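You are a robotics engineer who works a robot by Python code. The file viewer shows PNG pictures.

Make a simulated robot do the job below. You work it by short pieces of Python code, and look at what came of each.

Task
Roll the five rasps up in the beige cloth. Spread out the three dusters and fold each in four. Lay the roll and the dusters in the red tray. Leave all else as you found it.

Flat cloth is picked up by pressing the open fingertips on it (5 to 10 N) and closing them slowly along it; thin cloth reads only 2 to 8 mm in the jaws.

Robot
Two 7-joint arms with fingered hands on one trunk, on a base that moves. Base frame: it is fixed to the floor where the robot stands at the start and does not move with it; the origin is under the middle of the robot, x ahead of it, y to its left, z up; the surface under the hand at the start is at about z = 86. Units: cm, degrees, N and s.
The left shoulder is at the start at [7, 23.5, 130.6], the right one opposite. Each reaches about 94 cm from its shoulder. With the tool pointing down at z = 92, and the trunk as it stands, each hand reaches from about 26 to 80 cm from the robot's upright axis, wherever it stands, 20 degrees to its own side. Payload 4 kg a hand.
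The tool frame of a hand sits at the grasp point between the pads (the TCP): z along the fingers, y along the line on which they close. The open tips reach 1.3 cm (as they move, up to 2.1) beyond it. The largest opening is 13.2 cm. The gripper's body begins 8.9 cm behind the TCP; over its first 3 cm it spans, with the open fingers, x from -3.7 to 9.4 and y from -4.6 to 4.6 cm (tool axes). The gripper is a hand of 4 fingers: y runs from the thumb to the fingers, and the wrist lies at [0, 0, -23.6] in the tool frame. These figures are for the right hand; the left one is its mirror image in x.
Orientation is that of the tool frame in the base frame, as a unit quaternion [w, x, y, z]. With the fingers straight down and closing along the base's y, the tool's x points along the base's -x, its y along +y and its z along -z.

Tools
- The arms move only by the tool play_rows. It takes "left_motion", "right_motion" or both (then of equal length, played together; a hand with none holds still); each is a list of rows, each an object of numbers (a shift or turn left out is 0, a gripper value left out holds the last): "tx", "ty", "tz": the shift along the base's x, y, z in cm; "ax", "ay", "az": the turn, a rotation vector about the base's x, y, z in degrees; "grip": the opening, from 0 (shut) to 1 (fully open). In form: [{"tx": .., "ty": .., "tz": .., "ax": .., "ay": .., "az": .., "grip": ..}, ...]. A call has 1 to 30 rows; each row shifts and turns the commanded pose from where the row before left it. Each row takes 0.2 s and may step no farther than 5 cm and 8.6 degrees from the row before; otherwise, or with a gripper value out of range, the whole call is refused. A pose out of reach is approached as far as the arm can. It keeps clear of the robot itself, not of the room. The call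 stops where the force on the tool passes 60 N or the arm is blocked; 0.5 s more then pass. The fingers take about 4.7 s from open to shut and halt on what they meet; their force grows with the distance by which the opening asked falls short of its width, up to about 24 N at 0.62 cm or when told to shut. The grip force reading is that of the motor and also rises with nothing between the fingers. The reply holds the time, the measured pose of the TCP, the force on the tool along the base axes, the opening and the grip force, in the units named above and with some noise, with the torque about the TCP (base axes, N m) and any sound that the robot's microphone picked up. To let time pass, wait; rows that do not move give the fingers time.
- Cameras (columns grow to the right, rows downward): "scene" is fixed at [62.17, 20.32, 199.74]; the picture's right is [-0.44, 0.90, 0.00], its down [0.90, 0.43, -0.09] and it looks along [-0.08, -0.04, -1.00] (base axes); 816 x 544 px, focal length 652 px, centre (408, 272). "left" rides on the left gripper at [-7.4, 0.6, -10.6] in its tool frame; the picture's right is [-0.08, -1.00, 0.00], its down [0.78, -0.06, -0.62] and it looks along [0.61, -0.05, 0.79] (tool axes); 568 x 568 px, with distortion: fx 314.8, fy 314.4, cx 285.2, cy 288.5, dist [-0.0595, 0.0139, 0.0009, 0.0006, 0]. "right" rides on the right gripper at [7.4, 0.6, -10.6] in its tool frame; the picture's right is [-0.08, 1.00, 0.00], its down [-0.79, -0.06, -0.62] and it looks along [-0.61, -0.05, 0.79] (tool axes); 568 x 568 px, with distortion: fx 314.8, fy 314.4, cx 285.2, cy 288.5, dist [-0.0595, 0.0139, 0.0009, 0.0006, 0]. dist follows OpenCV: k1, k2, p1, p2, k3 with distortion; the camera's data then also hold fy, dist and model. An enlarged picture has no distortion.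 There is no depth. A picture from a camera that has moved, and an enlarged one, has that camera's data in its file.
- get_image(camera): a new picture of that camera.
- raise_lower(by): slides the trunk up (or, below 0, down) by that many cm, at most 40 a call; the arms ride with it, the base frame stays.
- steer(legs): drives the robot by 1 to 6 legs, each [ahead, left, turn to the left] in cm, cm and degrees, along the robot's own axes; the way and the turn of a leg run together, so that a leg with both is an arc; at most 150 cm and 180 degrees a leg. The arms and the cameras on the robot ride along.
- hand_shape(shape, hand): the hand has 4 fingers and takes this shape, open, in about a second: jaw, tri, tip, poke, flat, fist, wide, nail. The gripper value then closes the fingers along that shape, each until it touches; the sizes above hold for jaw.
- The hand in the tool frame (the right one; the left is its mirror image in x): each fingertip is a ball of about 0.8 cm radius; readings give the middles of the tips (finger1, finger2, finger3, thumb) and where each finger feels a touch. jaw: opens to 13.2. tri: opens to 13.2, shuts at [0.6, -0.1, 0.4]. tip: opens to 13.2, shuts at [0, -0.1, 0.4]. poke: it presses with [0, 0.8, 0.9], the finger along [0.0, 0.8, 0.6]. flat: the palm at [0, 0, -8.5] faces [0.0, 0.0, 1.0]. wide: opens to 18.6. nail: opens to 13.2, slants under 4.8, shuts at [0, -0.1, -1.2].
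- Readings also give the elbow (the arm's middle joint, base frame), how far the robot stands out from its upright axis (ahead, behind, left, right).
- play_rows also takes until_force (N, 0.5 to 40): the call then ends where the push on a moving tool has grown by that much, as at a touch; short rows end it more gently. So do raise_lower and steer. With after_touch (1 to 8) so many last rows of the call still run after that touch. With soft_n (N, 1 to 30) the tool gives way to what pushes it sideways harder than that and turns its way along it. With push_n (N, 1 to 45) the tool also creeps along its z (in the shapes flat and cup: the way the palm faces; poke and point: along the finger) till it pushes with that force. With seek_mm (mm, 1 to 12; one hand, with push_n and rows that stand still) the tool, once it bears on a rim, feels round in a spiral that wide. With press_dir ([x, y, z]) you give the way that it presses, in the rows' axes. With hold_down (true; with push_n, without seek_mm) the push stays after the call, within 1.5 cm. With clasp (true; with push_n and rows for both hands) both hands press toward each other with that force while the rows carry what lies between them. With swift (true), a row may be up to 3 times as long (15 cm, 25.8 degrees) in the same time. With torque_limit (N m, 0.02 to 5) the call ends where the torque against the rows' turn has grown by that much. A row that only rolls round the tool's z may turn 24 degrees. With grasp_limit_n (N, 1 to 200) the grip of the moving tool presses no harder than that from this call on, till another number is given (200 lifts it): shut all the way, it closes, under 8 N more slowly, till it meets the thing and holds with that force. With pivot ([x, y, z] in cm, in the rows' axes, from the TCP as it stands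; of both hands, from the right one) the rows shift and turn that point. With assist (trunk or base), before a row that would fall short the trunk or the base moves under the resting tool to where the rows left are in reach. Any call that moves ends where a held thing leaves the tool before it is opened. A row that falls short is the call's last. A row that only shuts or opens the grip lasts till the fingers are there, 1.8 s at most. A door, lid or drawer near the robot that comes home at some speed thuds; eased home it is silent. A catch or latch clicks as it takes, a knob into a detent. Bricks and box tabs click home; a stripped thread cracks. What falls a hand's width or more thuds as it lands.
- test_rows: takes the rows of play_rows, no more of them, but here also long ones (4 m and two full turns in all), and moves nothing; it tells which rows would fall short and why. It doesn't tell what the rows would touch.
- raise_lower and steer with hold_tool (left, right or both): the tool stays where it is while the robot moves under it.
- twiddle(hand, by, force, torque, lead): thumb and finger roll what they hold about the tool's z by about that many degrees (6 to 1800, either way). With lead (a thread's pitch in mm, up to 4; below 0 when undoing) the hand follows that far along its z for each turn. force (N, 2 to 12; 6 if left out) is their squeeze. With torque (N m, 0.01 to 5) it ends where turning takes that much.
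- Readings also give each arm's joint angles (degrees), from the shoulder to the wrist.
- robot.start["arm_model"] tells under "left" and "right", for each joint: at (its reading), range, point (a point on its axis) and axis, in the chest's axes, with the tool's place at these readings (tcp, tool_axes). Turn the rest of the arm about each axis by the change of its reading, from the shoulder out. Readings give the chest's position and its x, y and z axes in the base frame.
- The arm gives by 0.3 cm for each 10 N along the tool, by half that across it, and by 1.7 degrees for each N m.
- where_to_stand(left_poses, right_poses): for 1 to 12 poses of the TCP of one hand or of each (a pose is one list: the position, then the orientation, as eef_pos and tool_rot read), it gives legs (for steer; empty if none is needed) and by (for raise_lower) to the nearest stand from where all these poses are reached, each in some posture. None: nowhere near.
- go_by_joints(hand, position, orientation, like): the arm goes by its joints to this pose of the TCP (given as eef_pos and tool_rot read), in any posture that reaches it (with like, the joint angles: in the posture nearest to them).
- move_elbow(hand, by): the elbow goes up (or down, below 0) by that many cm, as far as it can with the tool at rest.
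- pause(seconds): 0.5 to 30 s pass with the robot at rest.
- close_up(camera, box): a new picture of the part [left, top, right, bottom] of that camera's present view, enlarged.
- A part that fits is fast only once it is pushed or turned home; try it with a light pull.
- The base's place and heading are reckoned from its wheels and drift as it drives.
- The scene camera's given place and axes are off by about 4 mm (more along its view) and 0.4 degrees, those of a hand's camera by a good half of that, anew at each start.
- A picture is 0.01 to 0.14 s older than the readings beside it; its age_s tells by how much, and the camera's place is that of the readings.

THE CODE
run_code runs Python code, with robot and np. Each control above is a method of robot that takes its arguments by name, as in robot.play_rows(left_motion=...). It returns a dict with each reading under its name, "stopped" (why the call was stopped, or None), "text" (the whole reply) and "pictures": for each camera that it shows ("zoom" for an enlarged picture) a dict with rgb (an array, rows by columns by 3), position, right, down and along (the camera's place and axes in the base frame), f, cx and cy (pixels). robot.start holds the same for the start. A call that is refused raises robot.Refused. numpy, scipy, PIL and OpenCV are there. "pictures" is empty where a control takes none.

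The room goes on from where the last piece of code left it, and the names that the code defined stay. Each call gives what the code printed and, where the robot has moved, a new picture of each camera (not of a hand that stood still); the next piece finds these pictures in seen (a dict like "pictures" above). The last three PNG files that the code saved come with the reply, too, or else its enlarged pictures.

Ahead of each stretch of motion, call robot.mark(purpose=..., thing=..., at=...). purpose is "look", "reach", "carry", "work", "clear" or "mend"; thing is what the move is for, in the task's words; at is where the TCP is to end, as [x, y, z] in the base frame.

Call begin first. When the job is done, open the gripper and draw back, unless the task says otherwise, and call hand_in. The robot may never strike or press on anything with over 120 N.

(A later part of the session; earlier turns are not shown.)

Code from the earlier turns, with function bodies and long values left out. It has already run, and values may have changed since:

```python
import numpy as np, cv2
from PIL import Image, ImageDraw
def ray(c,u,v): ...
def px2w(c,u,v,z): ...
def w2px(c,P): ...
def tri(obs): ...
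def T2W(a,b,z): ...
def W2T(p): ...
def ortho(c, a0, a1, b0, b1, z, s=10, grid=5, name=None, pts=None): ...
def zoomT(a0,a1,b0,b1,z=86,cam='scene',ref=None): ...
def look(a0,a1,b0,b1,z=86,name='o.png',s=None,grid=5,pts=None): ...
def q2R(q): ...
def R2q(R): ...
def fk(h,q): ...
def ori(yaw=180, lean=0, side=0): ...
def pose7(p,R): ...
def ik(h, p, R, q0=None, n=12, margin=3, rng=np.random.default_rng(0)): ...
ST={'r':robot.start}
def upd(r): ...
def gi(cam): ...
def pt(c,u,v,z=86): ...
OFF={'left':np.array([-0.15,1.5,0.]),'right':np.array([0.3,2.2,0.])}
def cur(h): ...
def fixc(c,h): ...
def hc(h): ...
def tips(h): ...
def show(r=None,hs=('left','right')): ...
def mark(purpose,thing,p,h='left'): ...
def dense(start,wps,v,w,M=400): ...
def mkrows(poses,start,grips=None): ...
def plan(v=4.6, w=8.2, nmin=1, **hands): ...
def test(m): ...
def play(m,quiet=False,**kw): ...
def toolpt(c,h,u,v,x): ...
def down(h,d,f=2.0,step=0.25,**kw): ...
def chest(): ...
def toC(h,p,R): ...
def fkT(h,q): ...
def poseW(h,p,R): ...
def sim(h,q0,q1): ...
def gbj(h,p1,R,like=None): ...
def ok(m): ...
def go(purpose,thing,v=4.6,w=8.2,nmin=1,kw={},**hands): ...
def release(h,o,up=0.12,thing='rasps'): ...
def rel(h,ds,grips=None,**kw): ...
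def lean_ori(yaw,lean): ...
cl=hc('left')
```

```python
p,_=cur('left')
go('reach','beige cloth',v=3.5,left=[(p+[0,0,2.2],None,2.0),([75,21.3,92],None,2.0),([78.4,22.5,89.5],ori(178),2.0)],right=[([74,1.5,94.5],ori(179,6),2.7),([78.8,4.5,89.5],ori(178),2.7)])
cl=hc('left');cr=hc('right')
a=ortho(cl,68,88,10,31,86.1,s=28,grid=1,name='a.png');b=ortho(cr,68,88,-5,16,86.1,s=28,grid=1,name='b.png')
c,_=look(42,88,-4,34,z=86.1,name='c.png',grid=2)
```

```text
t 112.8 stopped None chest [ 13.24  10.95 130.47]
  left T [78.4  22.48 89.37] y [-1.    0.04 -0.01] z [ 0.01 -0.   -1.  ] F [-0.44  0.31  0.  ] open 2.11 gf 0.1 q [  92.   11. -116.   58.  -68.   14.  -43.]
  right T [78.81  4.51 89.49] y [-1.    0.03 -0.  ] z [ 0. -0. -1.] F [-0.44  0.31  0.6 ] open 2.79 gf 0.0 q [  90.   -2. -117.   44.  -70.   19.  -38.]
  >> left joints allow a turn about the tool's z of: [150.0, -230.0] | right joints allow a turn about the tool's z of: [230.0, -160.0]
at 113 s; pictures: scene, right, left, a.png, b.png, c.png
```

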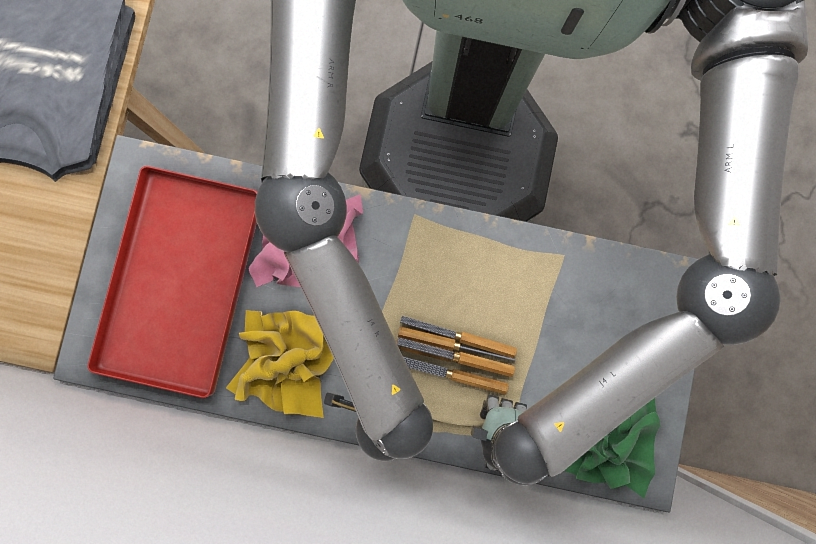

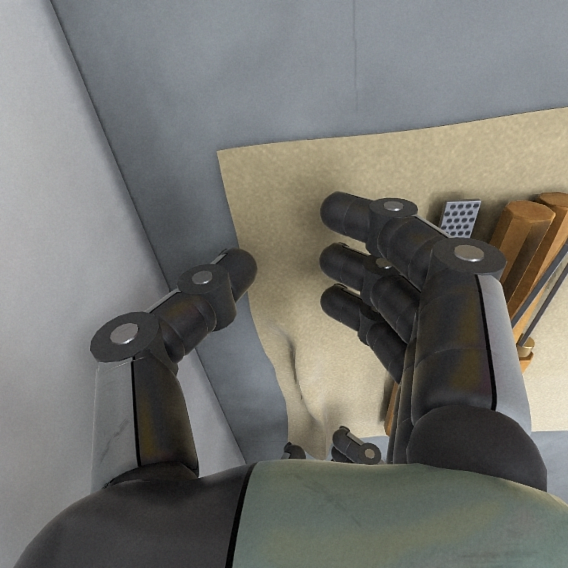

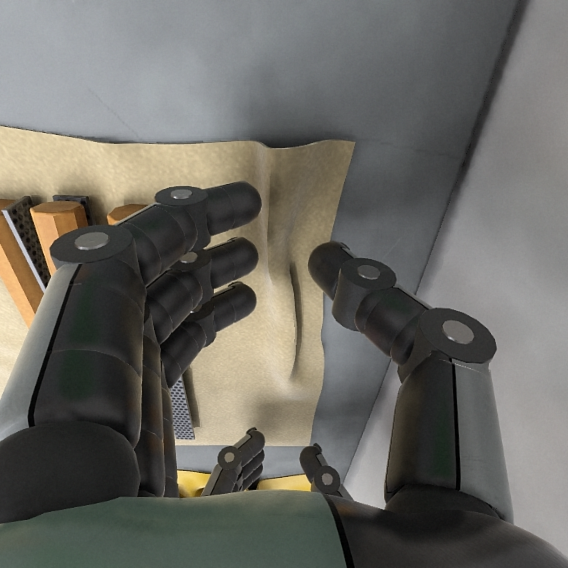

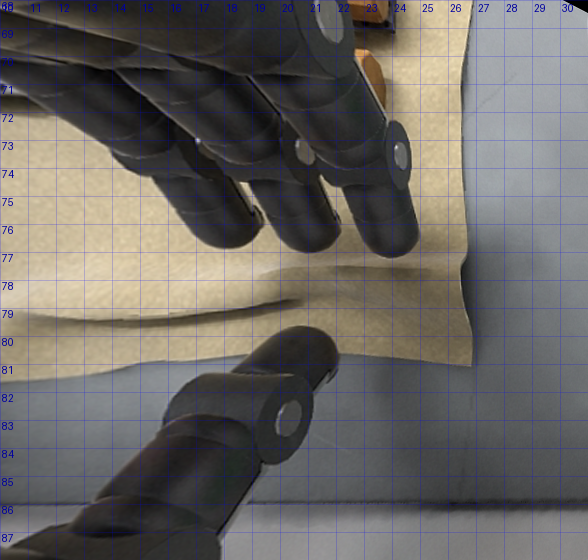

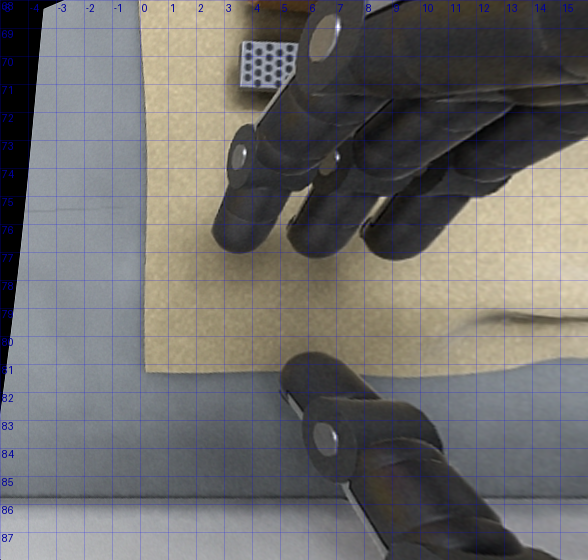

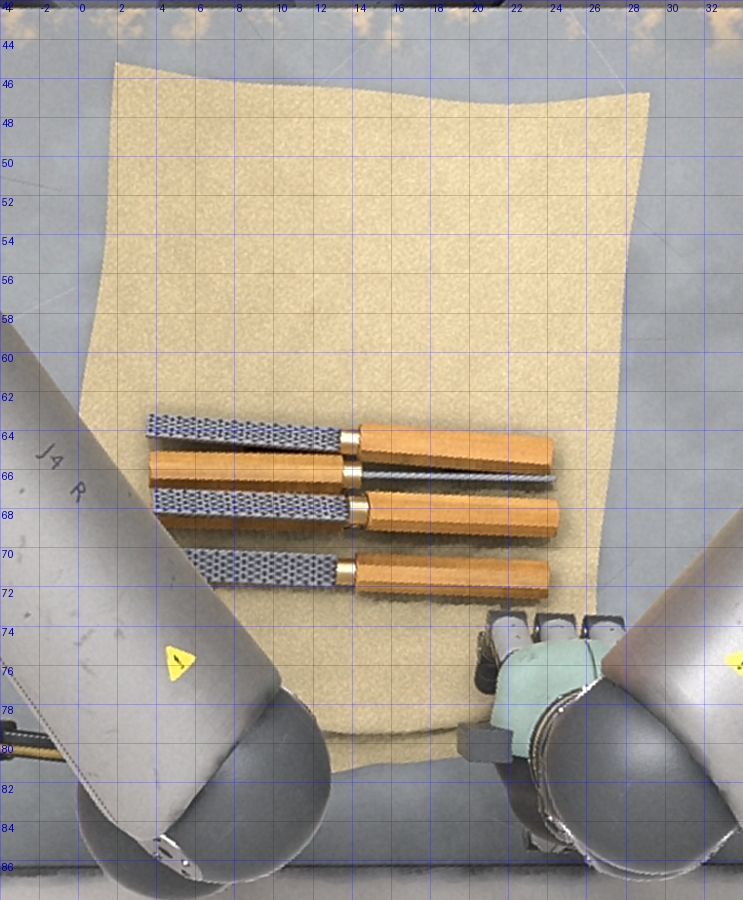

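```python
go('reach','beige cloth',v=2,left=[([78.2,22.5,87.55],ori(178))],right=[([78.45,4.5,87.65],ori(178))])
def pinch(hs,f=7,settle=4,thing='beige cloth',lim=20,step=0.4):
    seqs={}
    for h in hs:
        o=ST['r'][h+'_opening'];g=[]
        while o-step>1.25: o-=step;g.append(o)
        seqs[h]=g
    n=max(len(g) for g in seqs.values());m={}
    for h in hs:
        g=seqs[h];rows=[{'tz':0}]*(settle+n-len(g))+[{'grip':x/13.2} for x in g]+[{'grip':0}]*4;m[h+'_motion']=rows
    mark('work',thing,cur(hs[0])[0],hs[0])
    r=upd(robot.play_rows(**m,push_n=f,grasp_limit_n=lim));show(r,hs);return r
pinch(['left','right'])
```

```text
t 113.7 stopped None chest [ 13.26  10.97 130.47]
  left T [78.21 22.45 87.55] y [-1.    0.03  0.  ] z [-0.   -0.01 -1.  ] F [-0.82 -0.01 -0.3 ] open 2.11 gf 0.2 q [  90.   10. -116.   56.  -67.   14.  -43.]
  right T [78.47  4.53 87.64] y [-1.    0.03 -0.  ] z [ 0. -0. -1.] F [-0.17  0.14  0.5 ] open 2.79 gf 0.1 q [  88.   -3. -118.   43.  -69.   18.  -38.]
  >> left joints allow a turn about the tool's z of: [150.0, -230.0] | right joints allow a turn about the tool's z of: [240.0, -150.0]
t 118.4 stopped None chest [ 13.06  10.96 130.48]
  left T [78.22 22.41 87.18] y [-1.    0.03  0.  ] z [-0. -0. -1.] F [-0.09 -0.8   6.2 ] open 0.0 gf 20.0 q [  89.   10. -117.   55.  -67.   14.  -44.]
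  right T [78.49  4.52 87.57] y [-1.    0.03 -0.  ] z [ 0.  0. -1.] F [-0.61  0.46  7.1 ] open 0.0 gf 19.9 q [  88.   -3. -118.   42.  -68.   18.  -38.]
  >> left_mean force: [-0.86, -0.26, 6.48] | right_mean force: [-0.69, -0.21, 6.84] | left joints allow a turn about the tool's z of: [150.0, -230.0] | right joints allow a turn about the tool's z of: [240.0, -150.0]
at 118 s; pictures: scene, right, left
```

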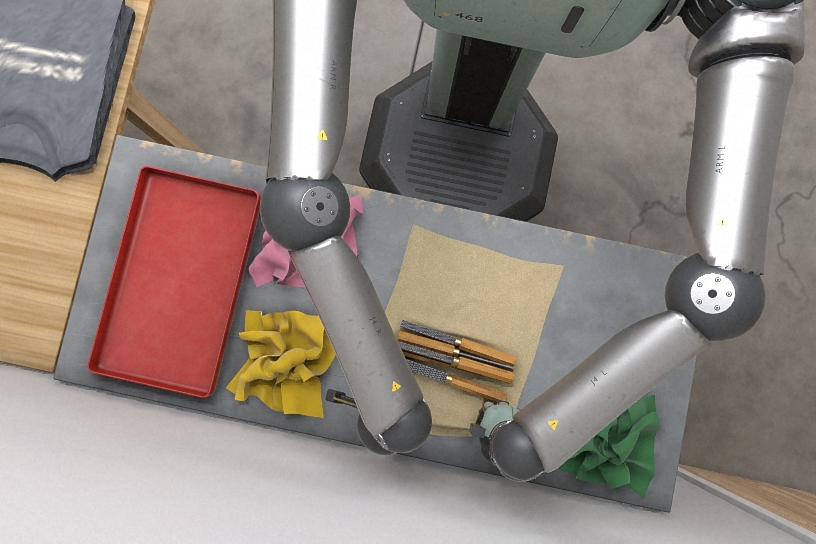

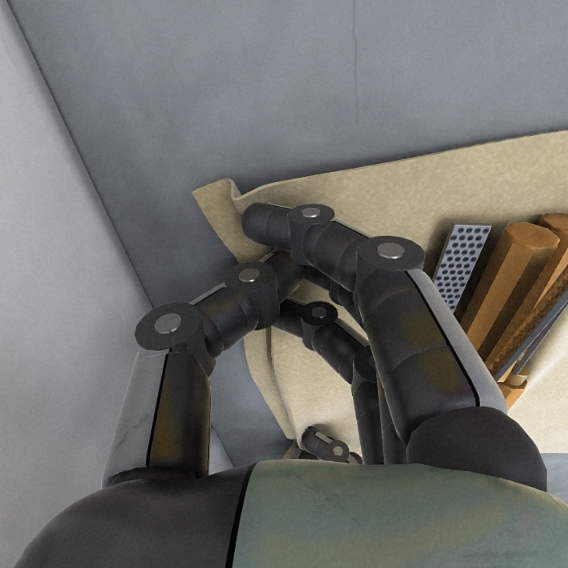

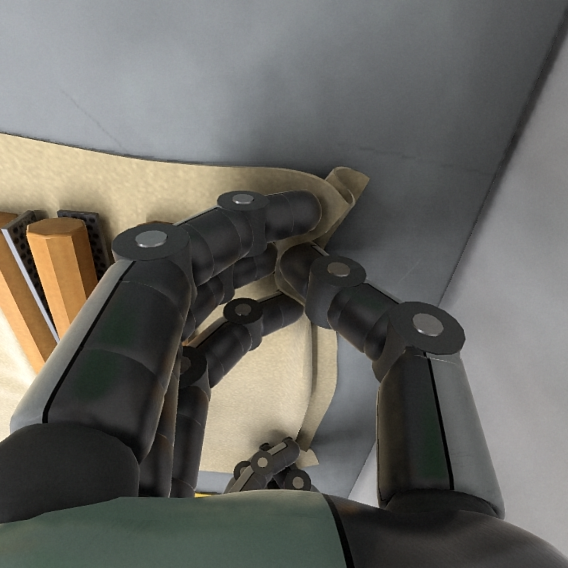

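```python
def zoomh(h,box,name):
    z=robot.close_up(camera=h,box=box)['pictures']['zoom'];Image.fromarray(z['rgb']).save(name);return fixc(z,h) if h!='scene' else z
zoomh('right',[170,150,390,370],'a.png');zoomh('left',[190,150,410,370],'b.png')
print(ST['r']['left_fingertips'],ST['r']['right_fingertips'])
c,_=look(42,88,-4,34,z=86.1,name='c.png',grid=2)
```

```text
[[-2.3, -0.46, 0.08], [-0.01, 0.84, 0.48], [2.28, -0.3, 0.27], [-0.02, -0.83, 0.25]] [[2.32, -0.87, 0.1], [0.02, 0.88, 0.69], [-2.31, -0.73, 0.05], [-0.02, -0.19, 0.04]]
at 118 s; pictures: a.png, b.png, c.png
```

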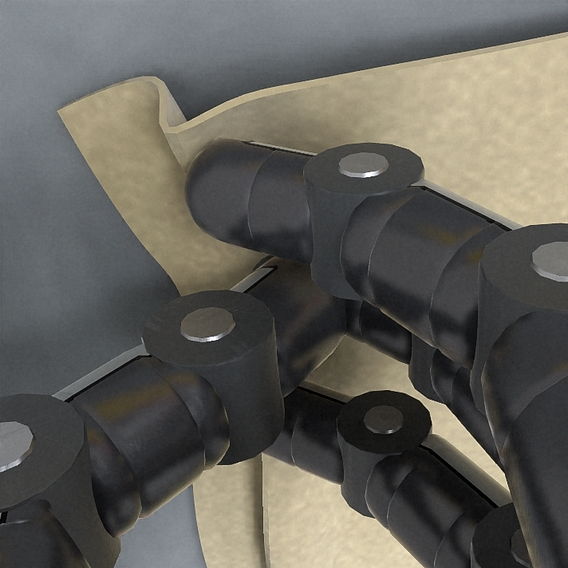

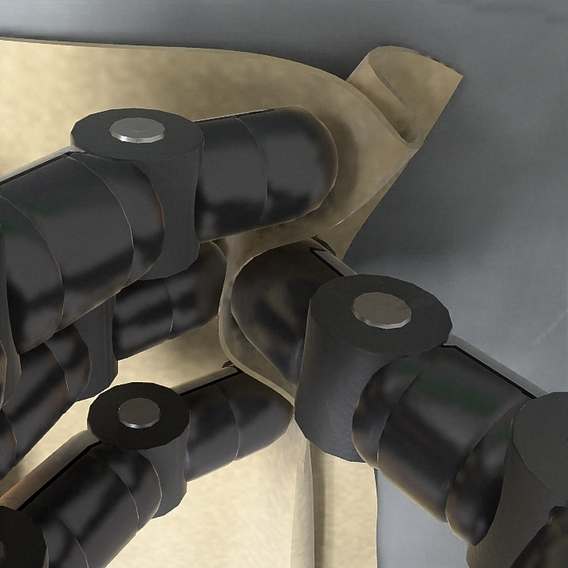

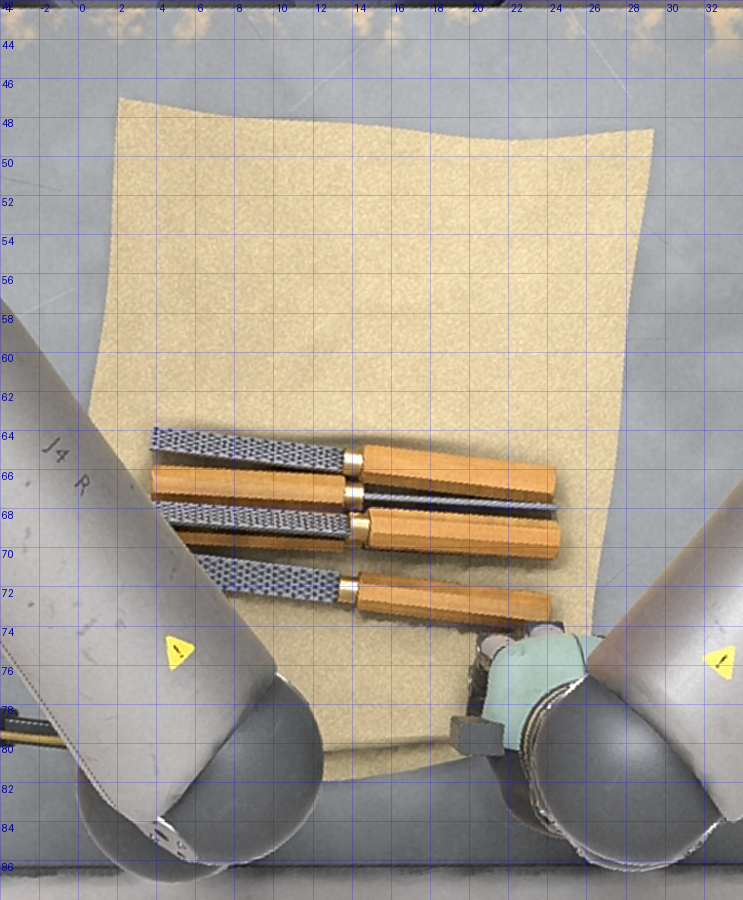

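```python
go('mend','beige cloth',v=0.6,nmin=6,right=[([78.5,4.5,88.6],None,3.0),([79.0,4.5,89.2],ori(178,-4),3.0)])
cr=hc('right');ortho(cr,68,88,-5,16,86.1,s=35,grid=1,name='b.png')
zoomh('right',[170,130,410,370],'a.png');print(tips('right'))
```

```text
t 120.7 stopped None chest [ 13.12  10.95 130.51]
  right T [78.98  4.43 88.86] y [-1.    0.04  0.07] z [-0.07 -0.   -1.  ] F [-0.29  0.07  0.2 ] open 2.98 gf 0.0 q [  87.  -13. -133.   25.  -70.   39.  -44.]
  >> right joints allow a turn about the tool's z of: [220.0, -150.0]
[[76.55  2.22 88.59]
 [76.65  4.56 88.53]
 [76.72  6.77 88.48]
 [81.43  4.37 88.26]]
at 121 s; pictures: scene, right, b.png, a.png
```

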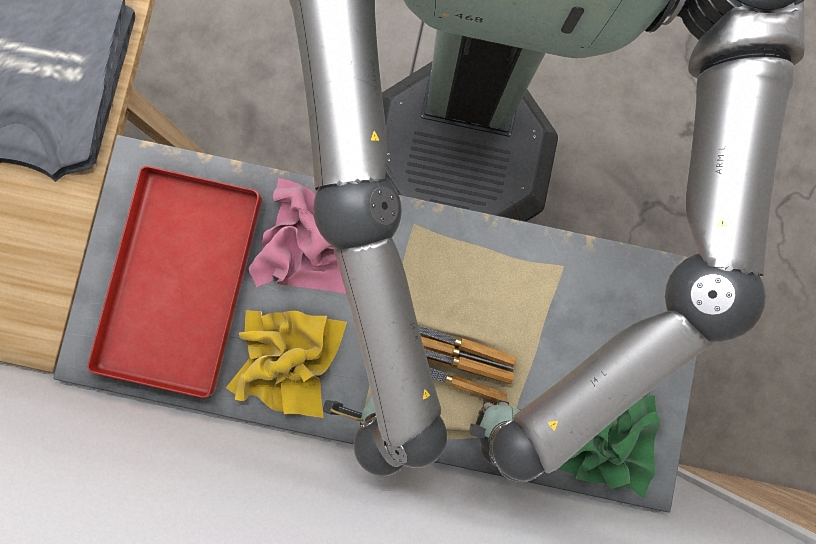

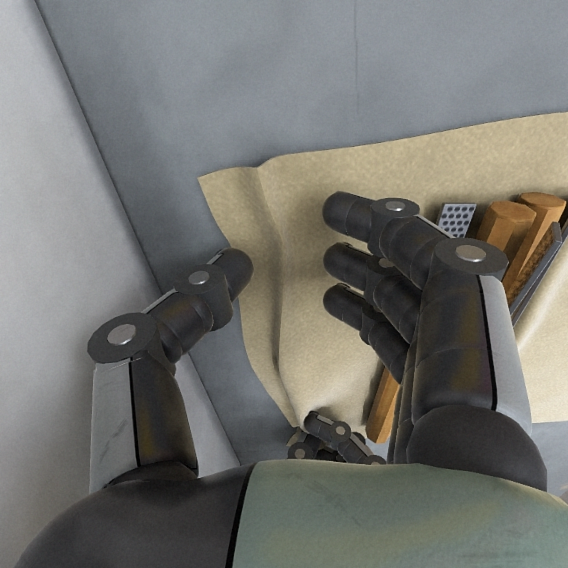

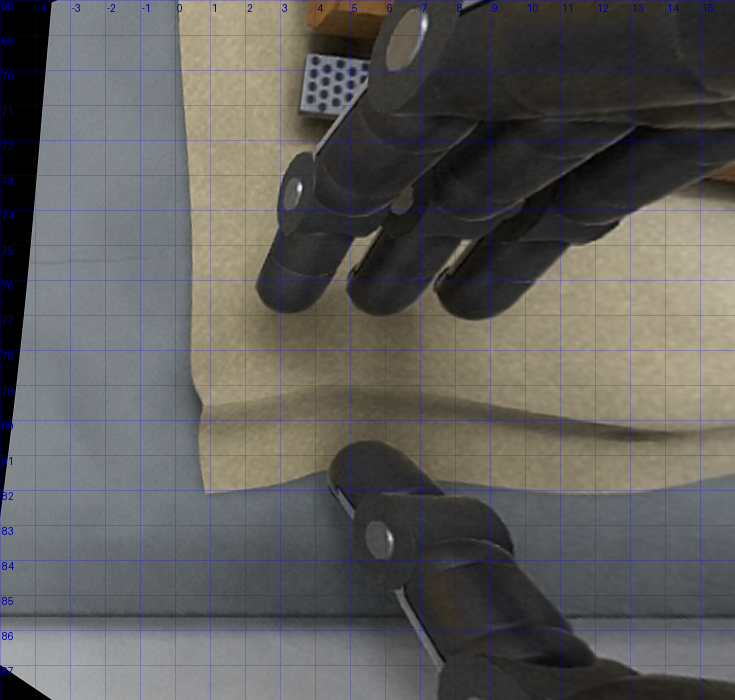

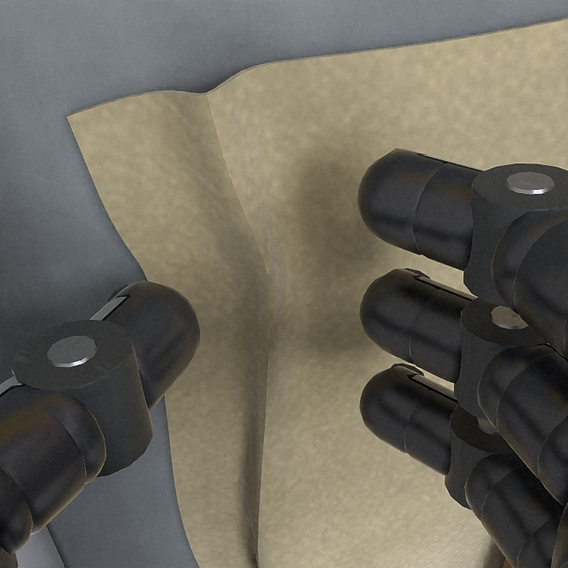

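```python
go('mend','beige cloth',v=1,right=[([78.55,4.5,87.9],ori(178,-3.5))])
pinch(['right'],lim=12,settle=5)
zoomh('right',[170,150,390,370],'a.png');print(ST['r']['right_fingertips'])
```

```text
t 121.6 stopped None chest [ 13.12  10.94 130.47]
  right T [78.48  4.5  87.91] y [-1.    0.03  0.06] z [-0.06 -0.   -1.  ] F [-0.02 -0.1   0.7 ] open 2.98 gf 0.0 q [  88.   -9. -128.   32.  -69.   32.  -41.]
  >> right joints allow a turn about the tool's z of: [220.0, -150.0]
t 126.1 stopped None chest [ 13.02  10.98 130.46]
  right T [78.42  4.55 87.07] y [-1.    0.03  0.06] z [-0.06 -0.   -1.  ] F [-0.71  0.48  8.6 ] open 0.73 gf 11.8 q [  87.  -10. -129.   30.  -68.   33.  -41.]
  >> left_mean force: [0.11, -0.6, 7.68] | right_mean force: [0.04, -0.1, 5.55] | right joints allow a turn about the tool's z of: [220.0, -150.0]
[[2.28, 0.58, 0.18], [0.01, 1.12, 0.48], [-2.28, 0.71, 0.26], [-0.01, -0.58, 0.04]]
at 126 s; pictures: scene, right, a.png
```

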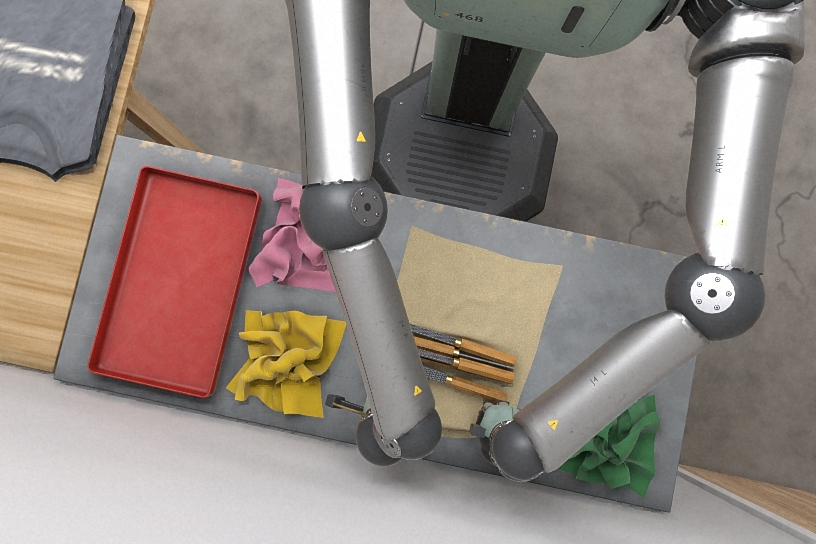

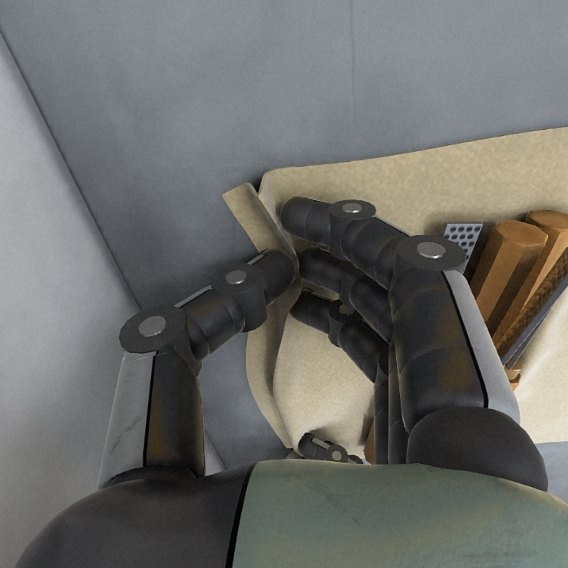

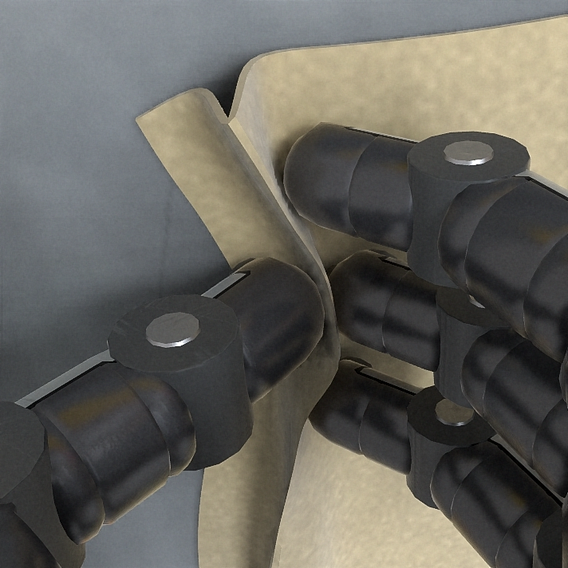

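```python
go('work','beige cloth',v=1.6,w=5,left=[([77.9,22.5,88.8],None),([75,22.6,91.5],ori(177,8)),([69.8,22.9,91.9],ori(176,20))],right=[([77.9,4.55,89.2],None),([74,4.7,92.4],ori(177,8)),([68.3,5.0,92.4],ori(176,20))])
c,_=look(42,88,-4,34,z=87.5,name='c.png',grid=2)
```

```text
t 129.5 stopped None chest [ 13.16  10.97 130.48]
  left T [69.71 22.93 91.53] y [-0.94  0.07 -0.34] z [ 0.34  0.   -0.94] F [-0.31 -0.85  0.1 ] open 0.0 gf 20.0 q [  95.   30. -113.  106.  -64.  -21.  -20.]
  right T [68.36  5.   92.14] y [-0.94  0.07 -0.34] z [ 0.34 -0.   -0.94] F [-0.06  1.04  0.2 ] open 0.2 gf 12.4 q [  95.   16. -111.  101.  -68.  -19.   -2.]
  >> left joints allow a turn about the tool's z of: [160.0, -200.0] | right joints allow a turn about the tool's z of: [180.0, -190.0]
at 130 s; pictures: scene, right, left, c.png
```

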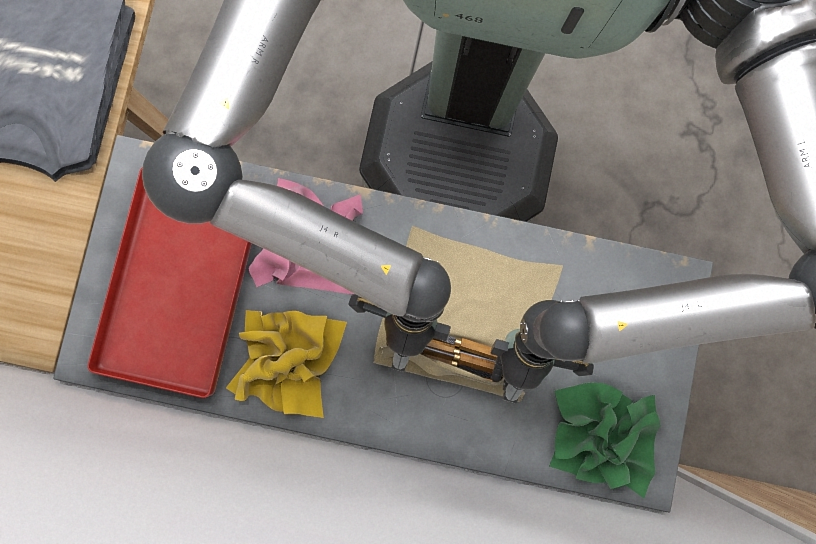

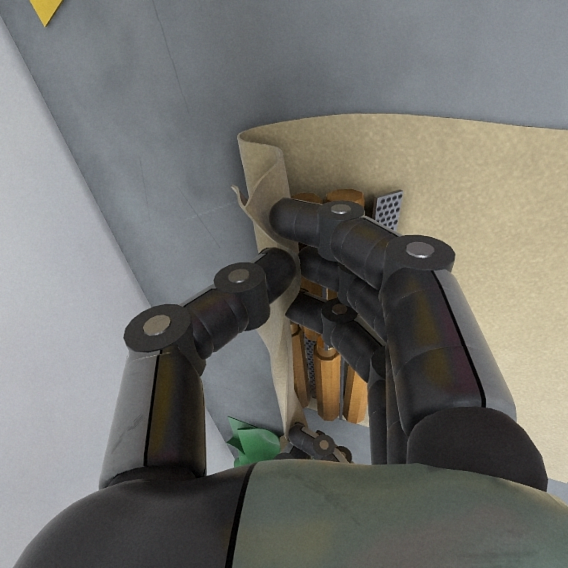

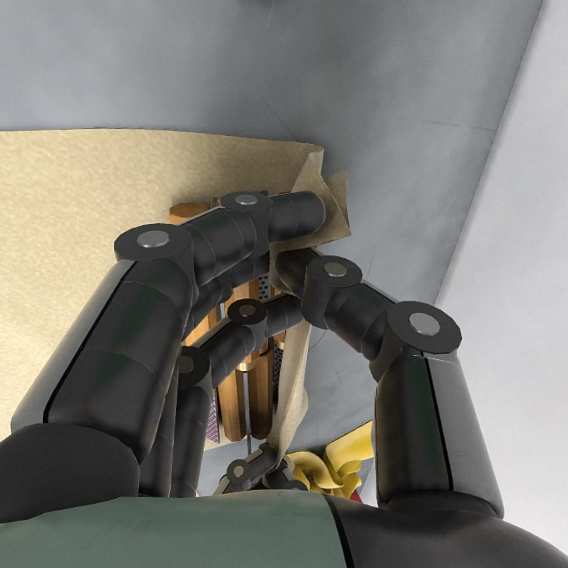

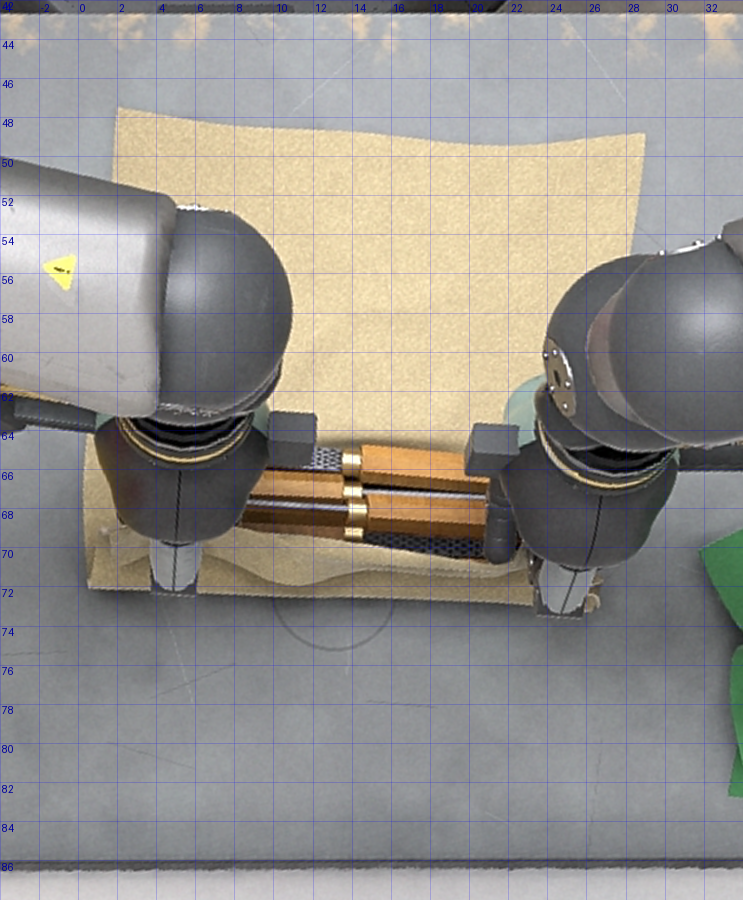

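```python
go('work','beige cloth',v=1.2,w=4,left=[([67,23.1,91.6],None),([64.3,23.3,91.0],lean_ori(176,35))],right=[([65.5,5.2,91.9],None),([62.5,5.4,91.2],lean_ori(176,35))])
c,_=look(42,80,-4,34,z=87.5,name='c.png',grid=2)
```

```text
t 131.8 stopped None chest [ 13.08  11.02 130.39]
  left T [64.29 23.37 91.09] y [-0.82  0.06 -0.58] z [ 0.58 -0.04 -0.82] F [-0.25 -1.89 -0.1 ] open 0.0 gf 19.8 q [  92.   35. -119.  125.  -59.  -49.  -11.]
  right T [62.45  5.45 91.22] y [-0.82  0.06 -0.57] z [ 0.57 -0.04 -0.82] F [0.33 1.36 0.3 ] open 0.2 gf 12.6 q [  98.    5. -122.  117.  -74.  -38.   28.]
  >> left joints allow a turn about the tool's z of: [170.0, -200.0] | right joints allow a turn about the tool's z of: [140.0, -210.0]
at 132 s; pictures: scene, right, left, c.png
```

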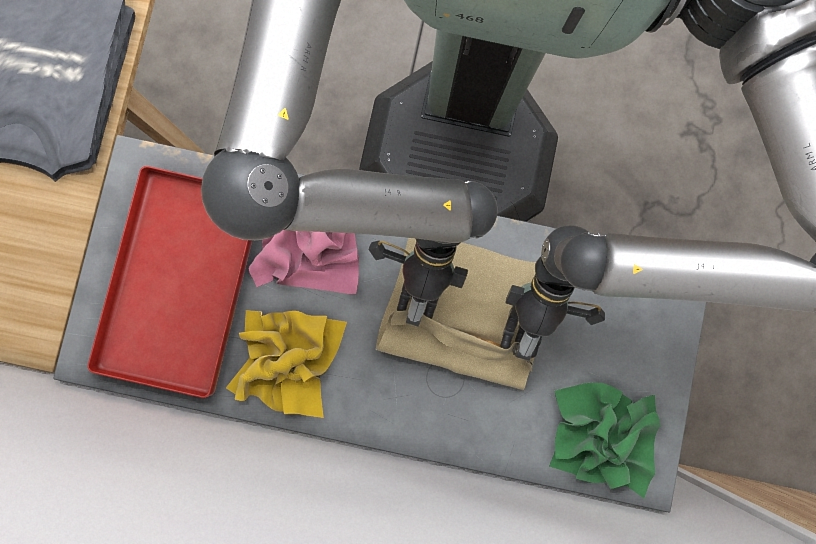

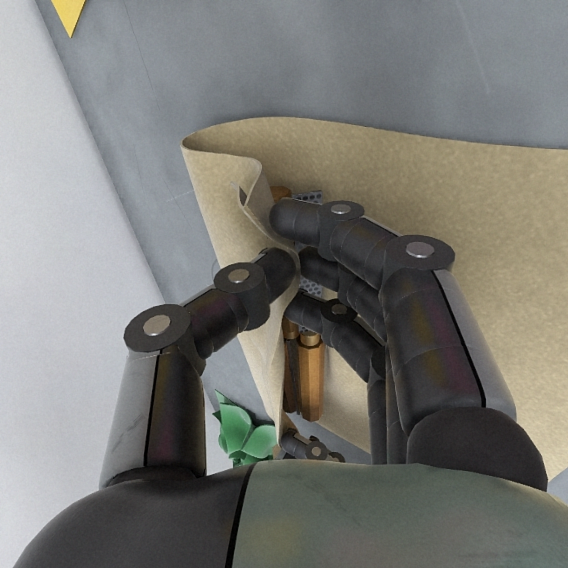

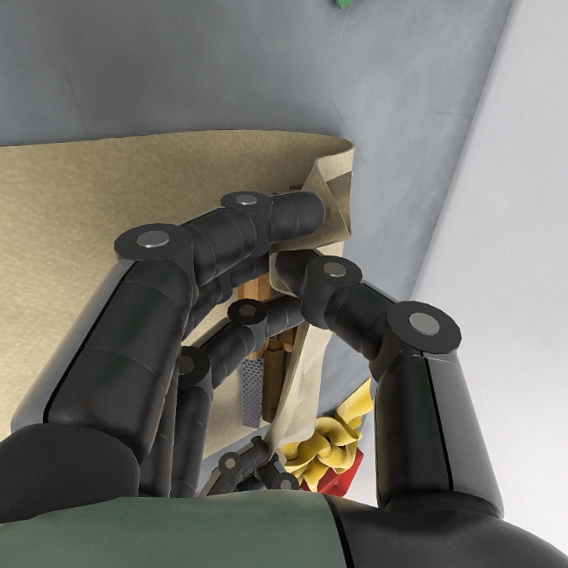

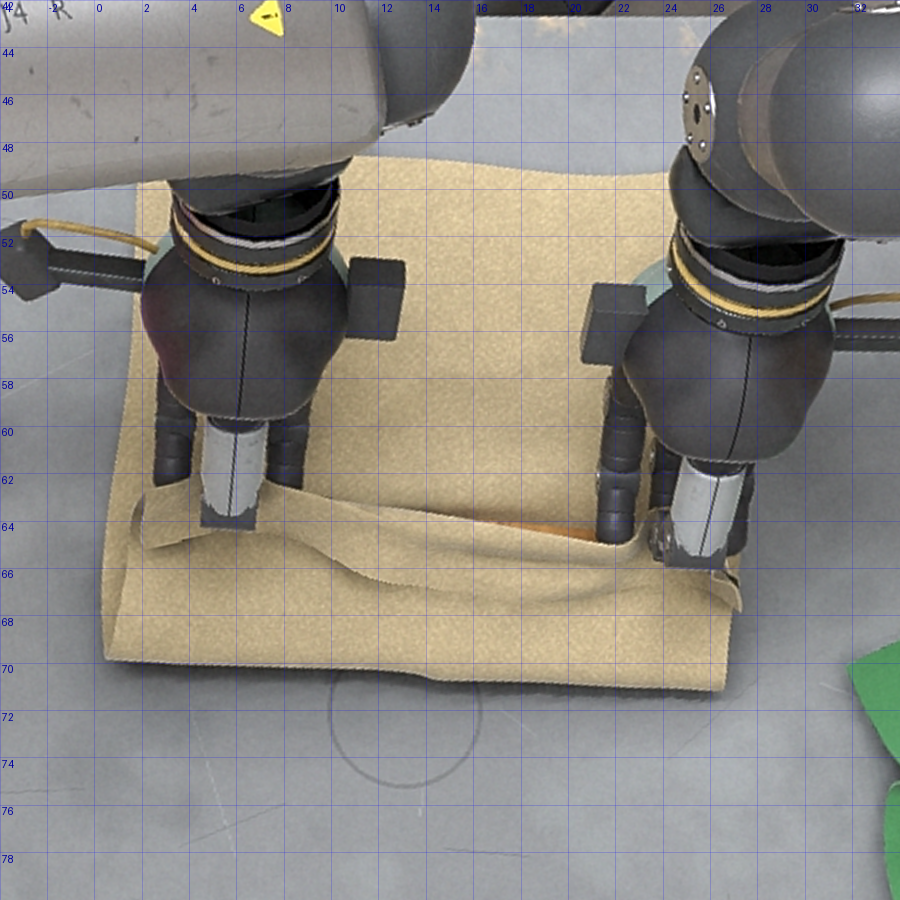

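```python
go('work','beige cloth',v=1.0,left=[([63.7,23.3,90.1],None)],right=[([62.0,5.5,90.2],None)])
mark('clear','beige cloth',[63.7,23.3,90.1])
r=upd(robot.play_rows(left_motion=[{'grip':3.0/13.2}],right_motion=[{'grip':3.0/13.2}]));show()
go('reach','beige cloth',v=3,left=[([62.0,23.4,94],None),([56,24,94.5],ori(177,15)),([52,24.6,91],ori(178,-3.5))],right=[([60.3,5.6,94],None),([54.5,6,94.5],ori(177,15)),([50.8,6.3,91],ori(176,-3.5))])
c,_=look(42,80,-4,34,z=87.5,name='c.png',grid=2)
```

```text
t 133.0 stopped None chest [ 13.08  11.   130.4 ]
  left T [63.75 23.29 90.03] y [-0.82  0.06 -0.57] z [ 0.57 -0.04 -0.82] F [ 0.08 -1.36  0.2 ] open 0.0 gf 20.4 q [  91.   34. -120.  125.  -58.  -50.  -12.]
  right T [62.    5.44 90.14] y [-0.81  0.06 -0.58] z [ 0.58 -0.04 -0.82] F [0.96 1.83 0.5 ] open 0.2 gf 12.2 q [  96.    4. -123.  116.  -74.  -40.   30.]
  >> left joints allow a turn about the tool's z of: [170.0, -200.0] | right joints allow a turn about the tool's z of: [140.0, -210.0]
t 134.0 stopped None chest [ 13.07  11.   130.4 ]
  left T [63.75 23.32 90.04] y [-0.82  0.06 -0.57] z [ 0.57 -0.04 -0.82] F [-0.24 -0.15  0.1 ] open 3.09 gf 0.0 q [  91.   34. -120.  125.  -58.  -50.  -12.]
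  right T [61.99  5.43 90.15] y [-0.81  0.06 -0.58] z [ 0.58 -0.04 -0.82] F [0.5 0.8 0.2] open 2.92 gf 0.1 q [  96.    4. -123.  116.  -74.  -40.   30.]
  >> left_mean force: [0.01, -0.56, 0.23] | right_mean force: [0.28, 1.07, 0.18] | left joints allow a turn about the tool's z of: [170.0, -200.0] | right joints allow a turn about the tool's z of: [140.0, -210.0]
t 136.5 stopped None chest [ 13.07  10.99 130.6 ]
  left T [51.94 24.52 91.11] y [-1.    0.04  0.06] z [-0.06 -0.01 -1.  ] F [-0.15  0.24 -0.2 ] open 3.13 gf 0.1 q [  98.   34. -116.  124.  -68.   -4.   -6.]
  right T [50.78  6.35 91.01] y [-1.    0.07  0.07] z [-0.07  0.   -1.  ] F [-0.65 -0.15  0.5 ] open 2.99 gf 0.0 q [  99.   13. -116.  116.  -64.    2.   15.]
  >> left joints allow a turn about the tool's z of: [170.0, -180.0] | right joints allow a turn about the tool's z of: [160.0, -200.0]
at 136 s; pictures: scene, right, left, c.png
```

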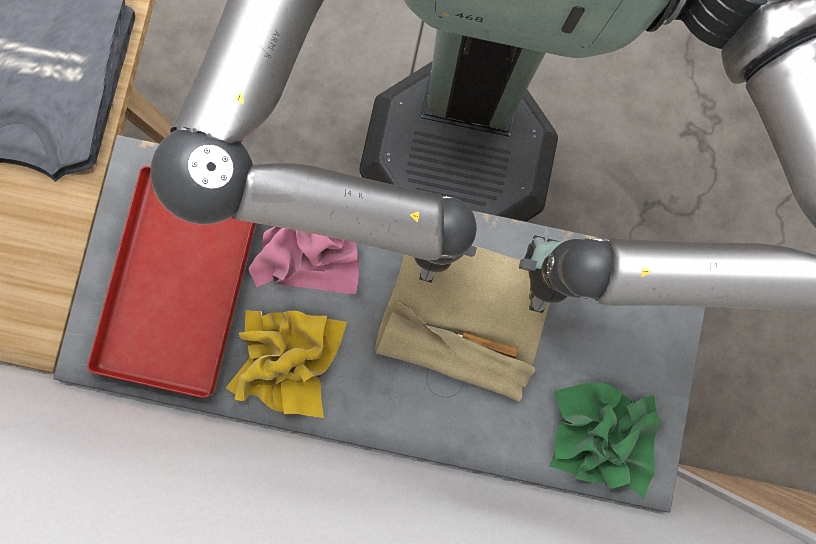

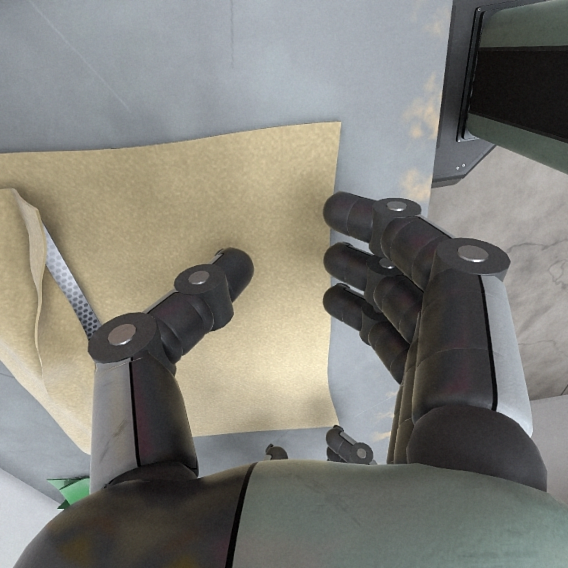

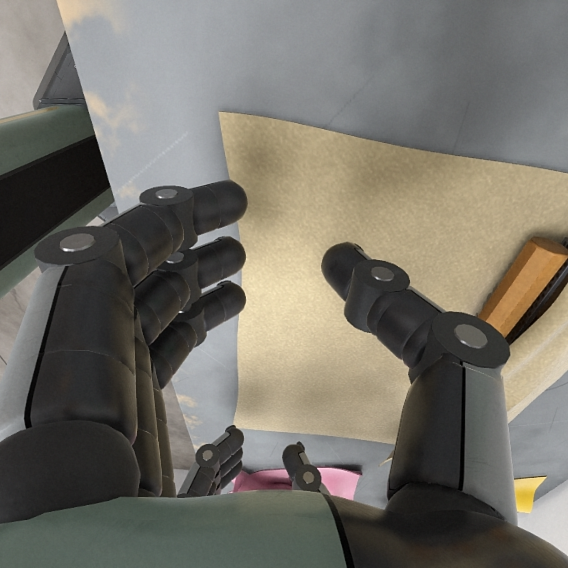

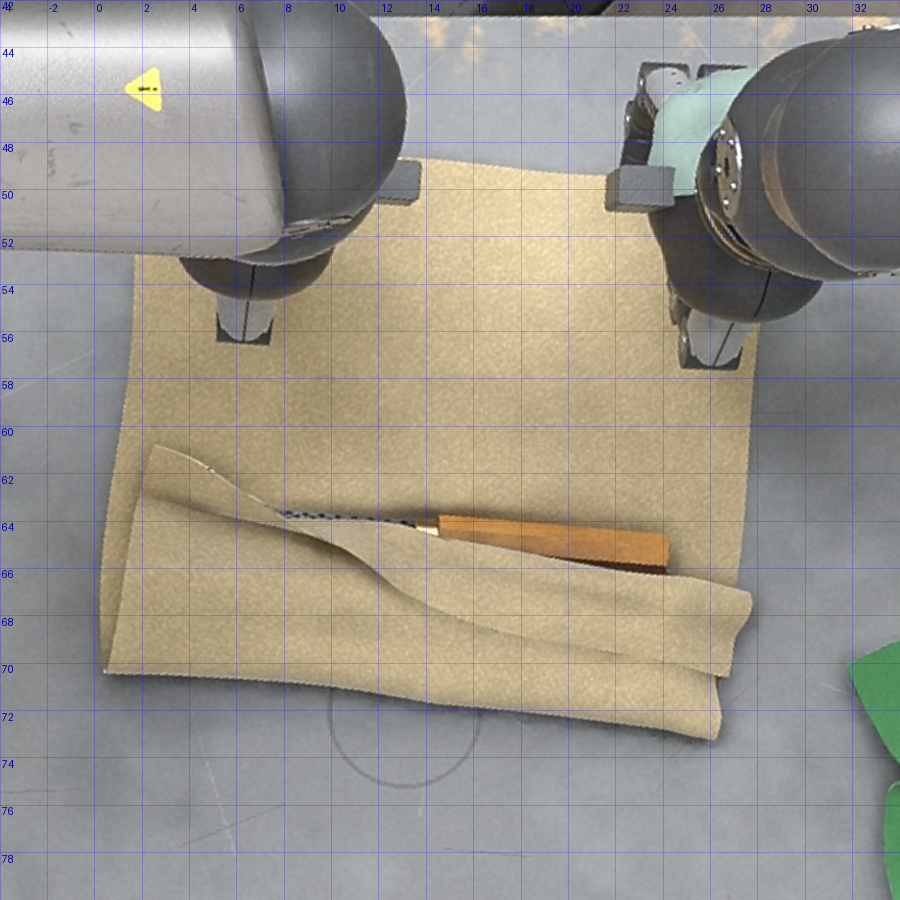

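```python
go('mend','rasps',v=2.2,nmin=13,left=[([55,24,94],None,10.5),([68.4,21,93.5],ori(174,0),10.5)])
cl=hc('left');ortho(cl,56,82,6,32,88,s=30,grid=1,name='a.png');zoomh('left',[120,40,440,360],'b.png')
```

```text
t 139.6 stopped None chest [ 13.12  10.97 130.3 ]
  left T [68.41 20.98 93.47] y [-0.99  0.1  -0.  ] z [ 0.  0. -1.] F [-0.46  0.21  0.2 ] open 10.39 gf 0.0 q [ 100.   21. -116.   92.  -68.    9.  -26.]
  >> left joints allow a turn about the tool's z of: [160.0, -200.0]
at 140 s; pictures: scene, left, a.png, b.png
```

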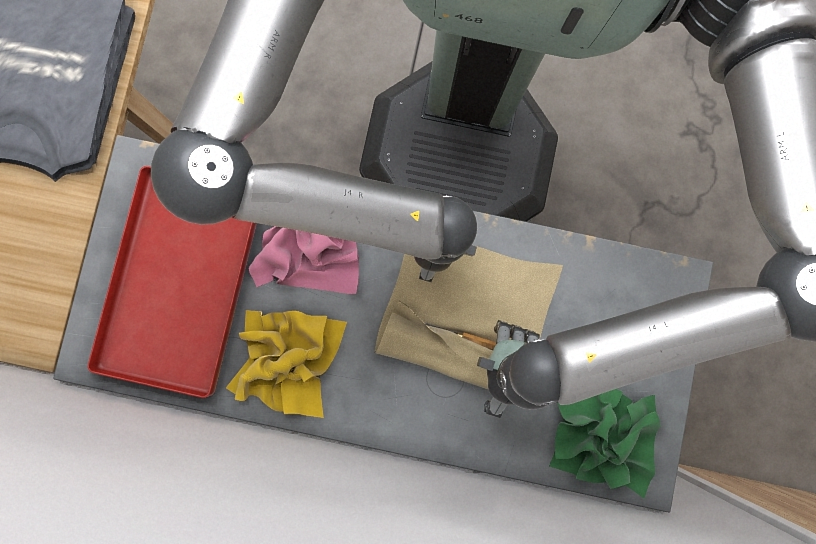

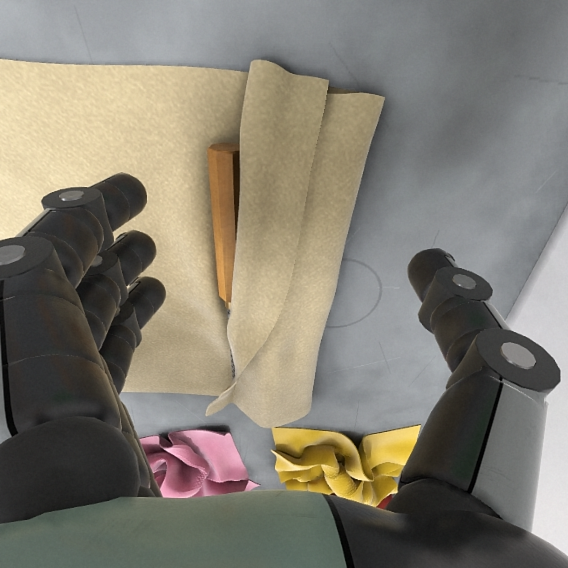

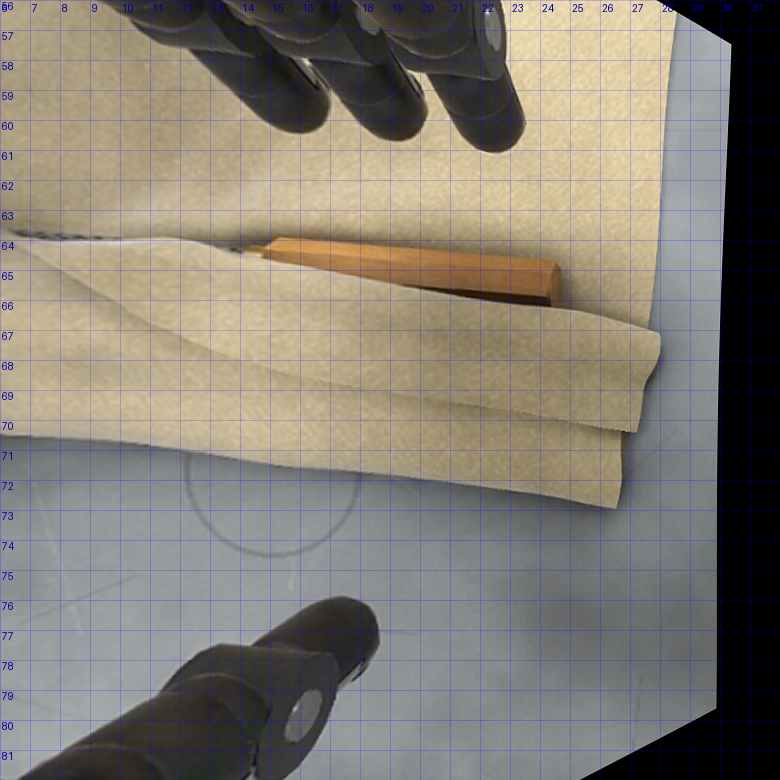

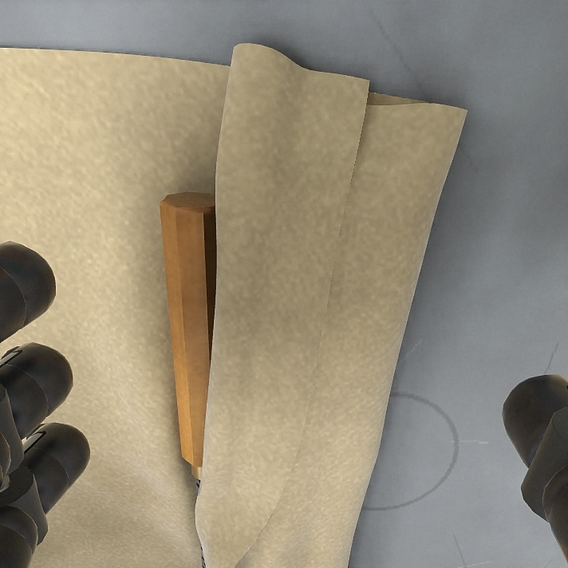

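```python
go('mend','rasps',v=2,left=[([68.3,20.3,87.6],ori(175,0),9.6)])
mark('mend','rasps',[68.9,20.3,87.6])
rel('left',[[0.1,0,0]]*6+[[0,0,0]]*3,[9.0,8.4,7.8,7.3,6.8,6.3,5.8,5.8,5.8],grasp_limit_n=6);print(tips('left'))
c,_=look(56,80,-4,34,z=87.5,name='c.png',grid=2)
```

```text
t 141.0 stopped None chest [ 13.14  10.96 130.3 ]
  left T [68.29 20.3  87.55] y [-1.    0.09  0.  ] z [-0.  0. -1.] F [-0.05  0.22  0.1 ] open 9.54 gf 0.1 q [  94.   19. -118.   87.  -64.    5.  -27.]
  >> left joints allow a turn about the tool's z of: [160.0, -210.0]
t 143.7 stopped None chest [ 13.13  10.96 130.3 ]
  left T [68.96 20.22 87.64] y [-1.    0.09 -0.  ] z [ 0.  0. -1.] F [-0.75  0.29  0.2 ] open 6.32 gf 6.0 q [  94.   18. -118.   85.  -64.    6.  -28.]
  >> left_mean force: [-0.64, 0.26, -0.1] | left_touch: [[-2.16, 3.3, 0.7], [0.11, 3.56, 0.4], [2.42, 3.91, 0.65], -] | right_mean force: [-0.35, 0.01, 0.3] | left joints allow a turn about the tool's z of: [160.0, -210.0]
[[65.28 22.88 87.13]
 [64.75 20.57 87.09]
 [64.31 18.28 87.22]
 [72.69 19.88 87.36]]
at 144 s; pictures: scene, left, c.png
```

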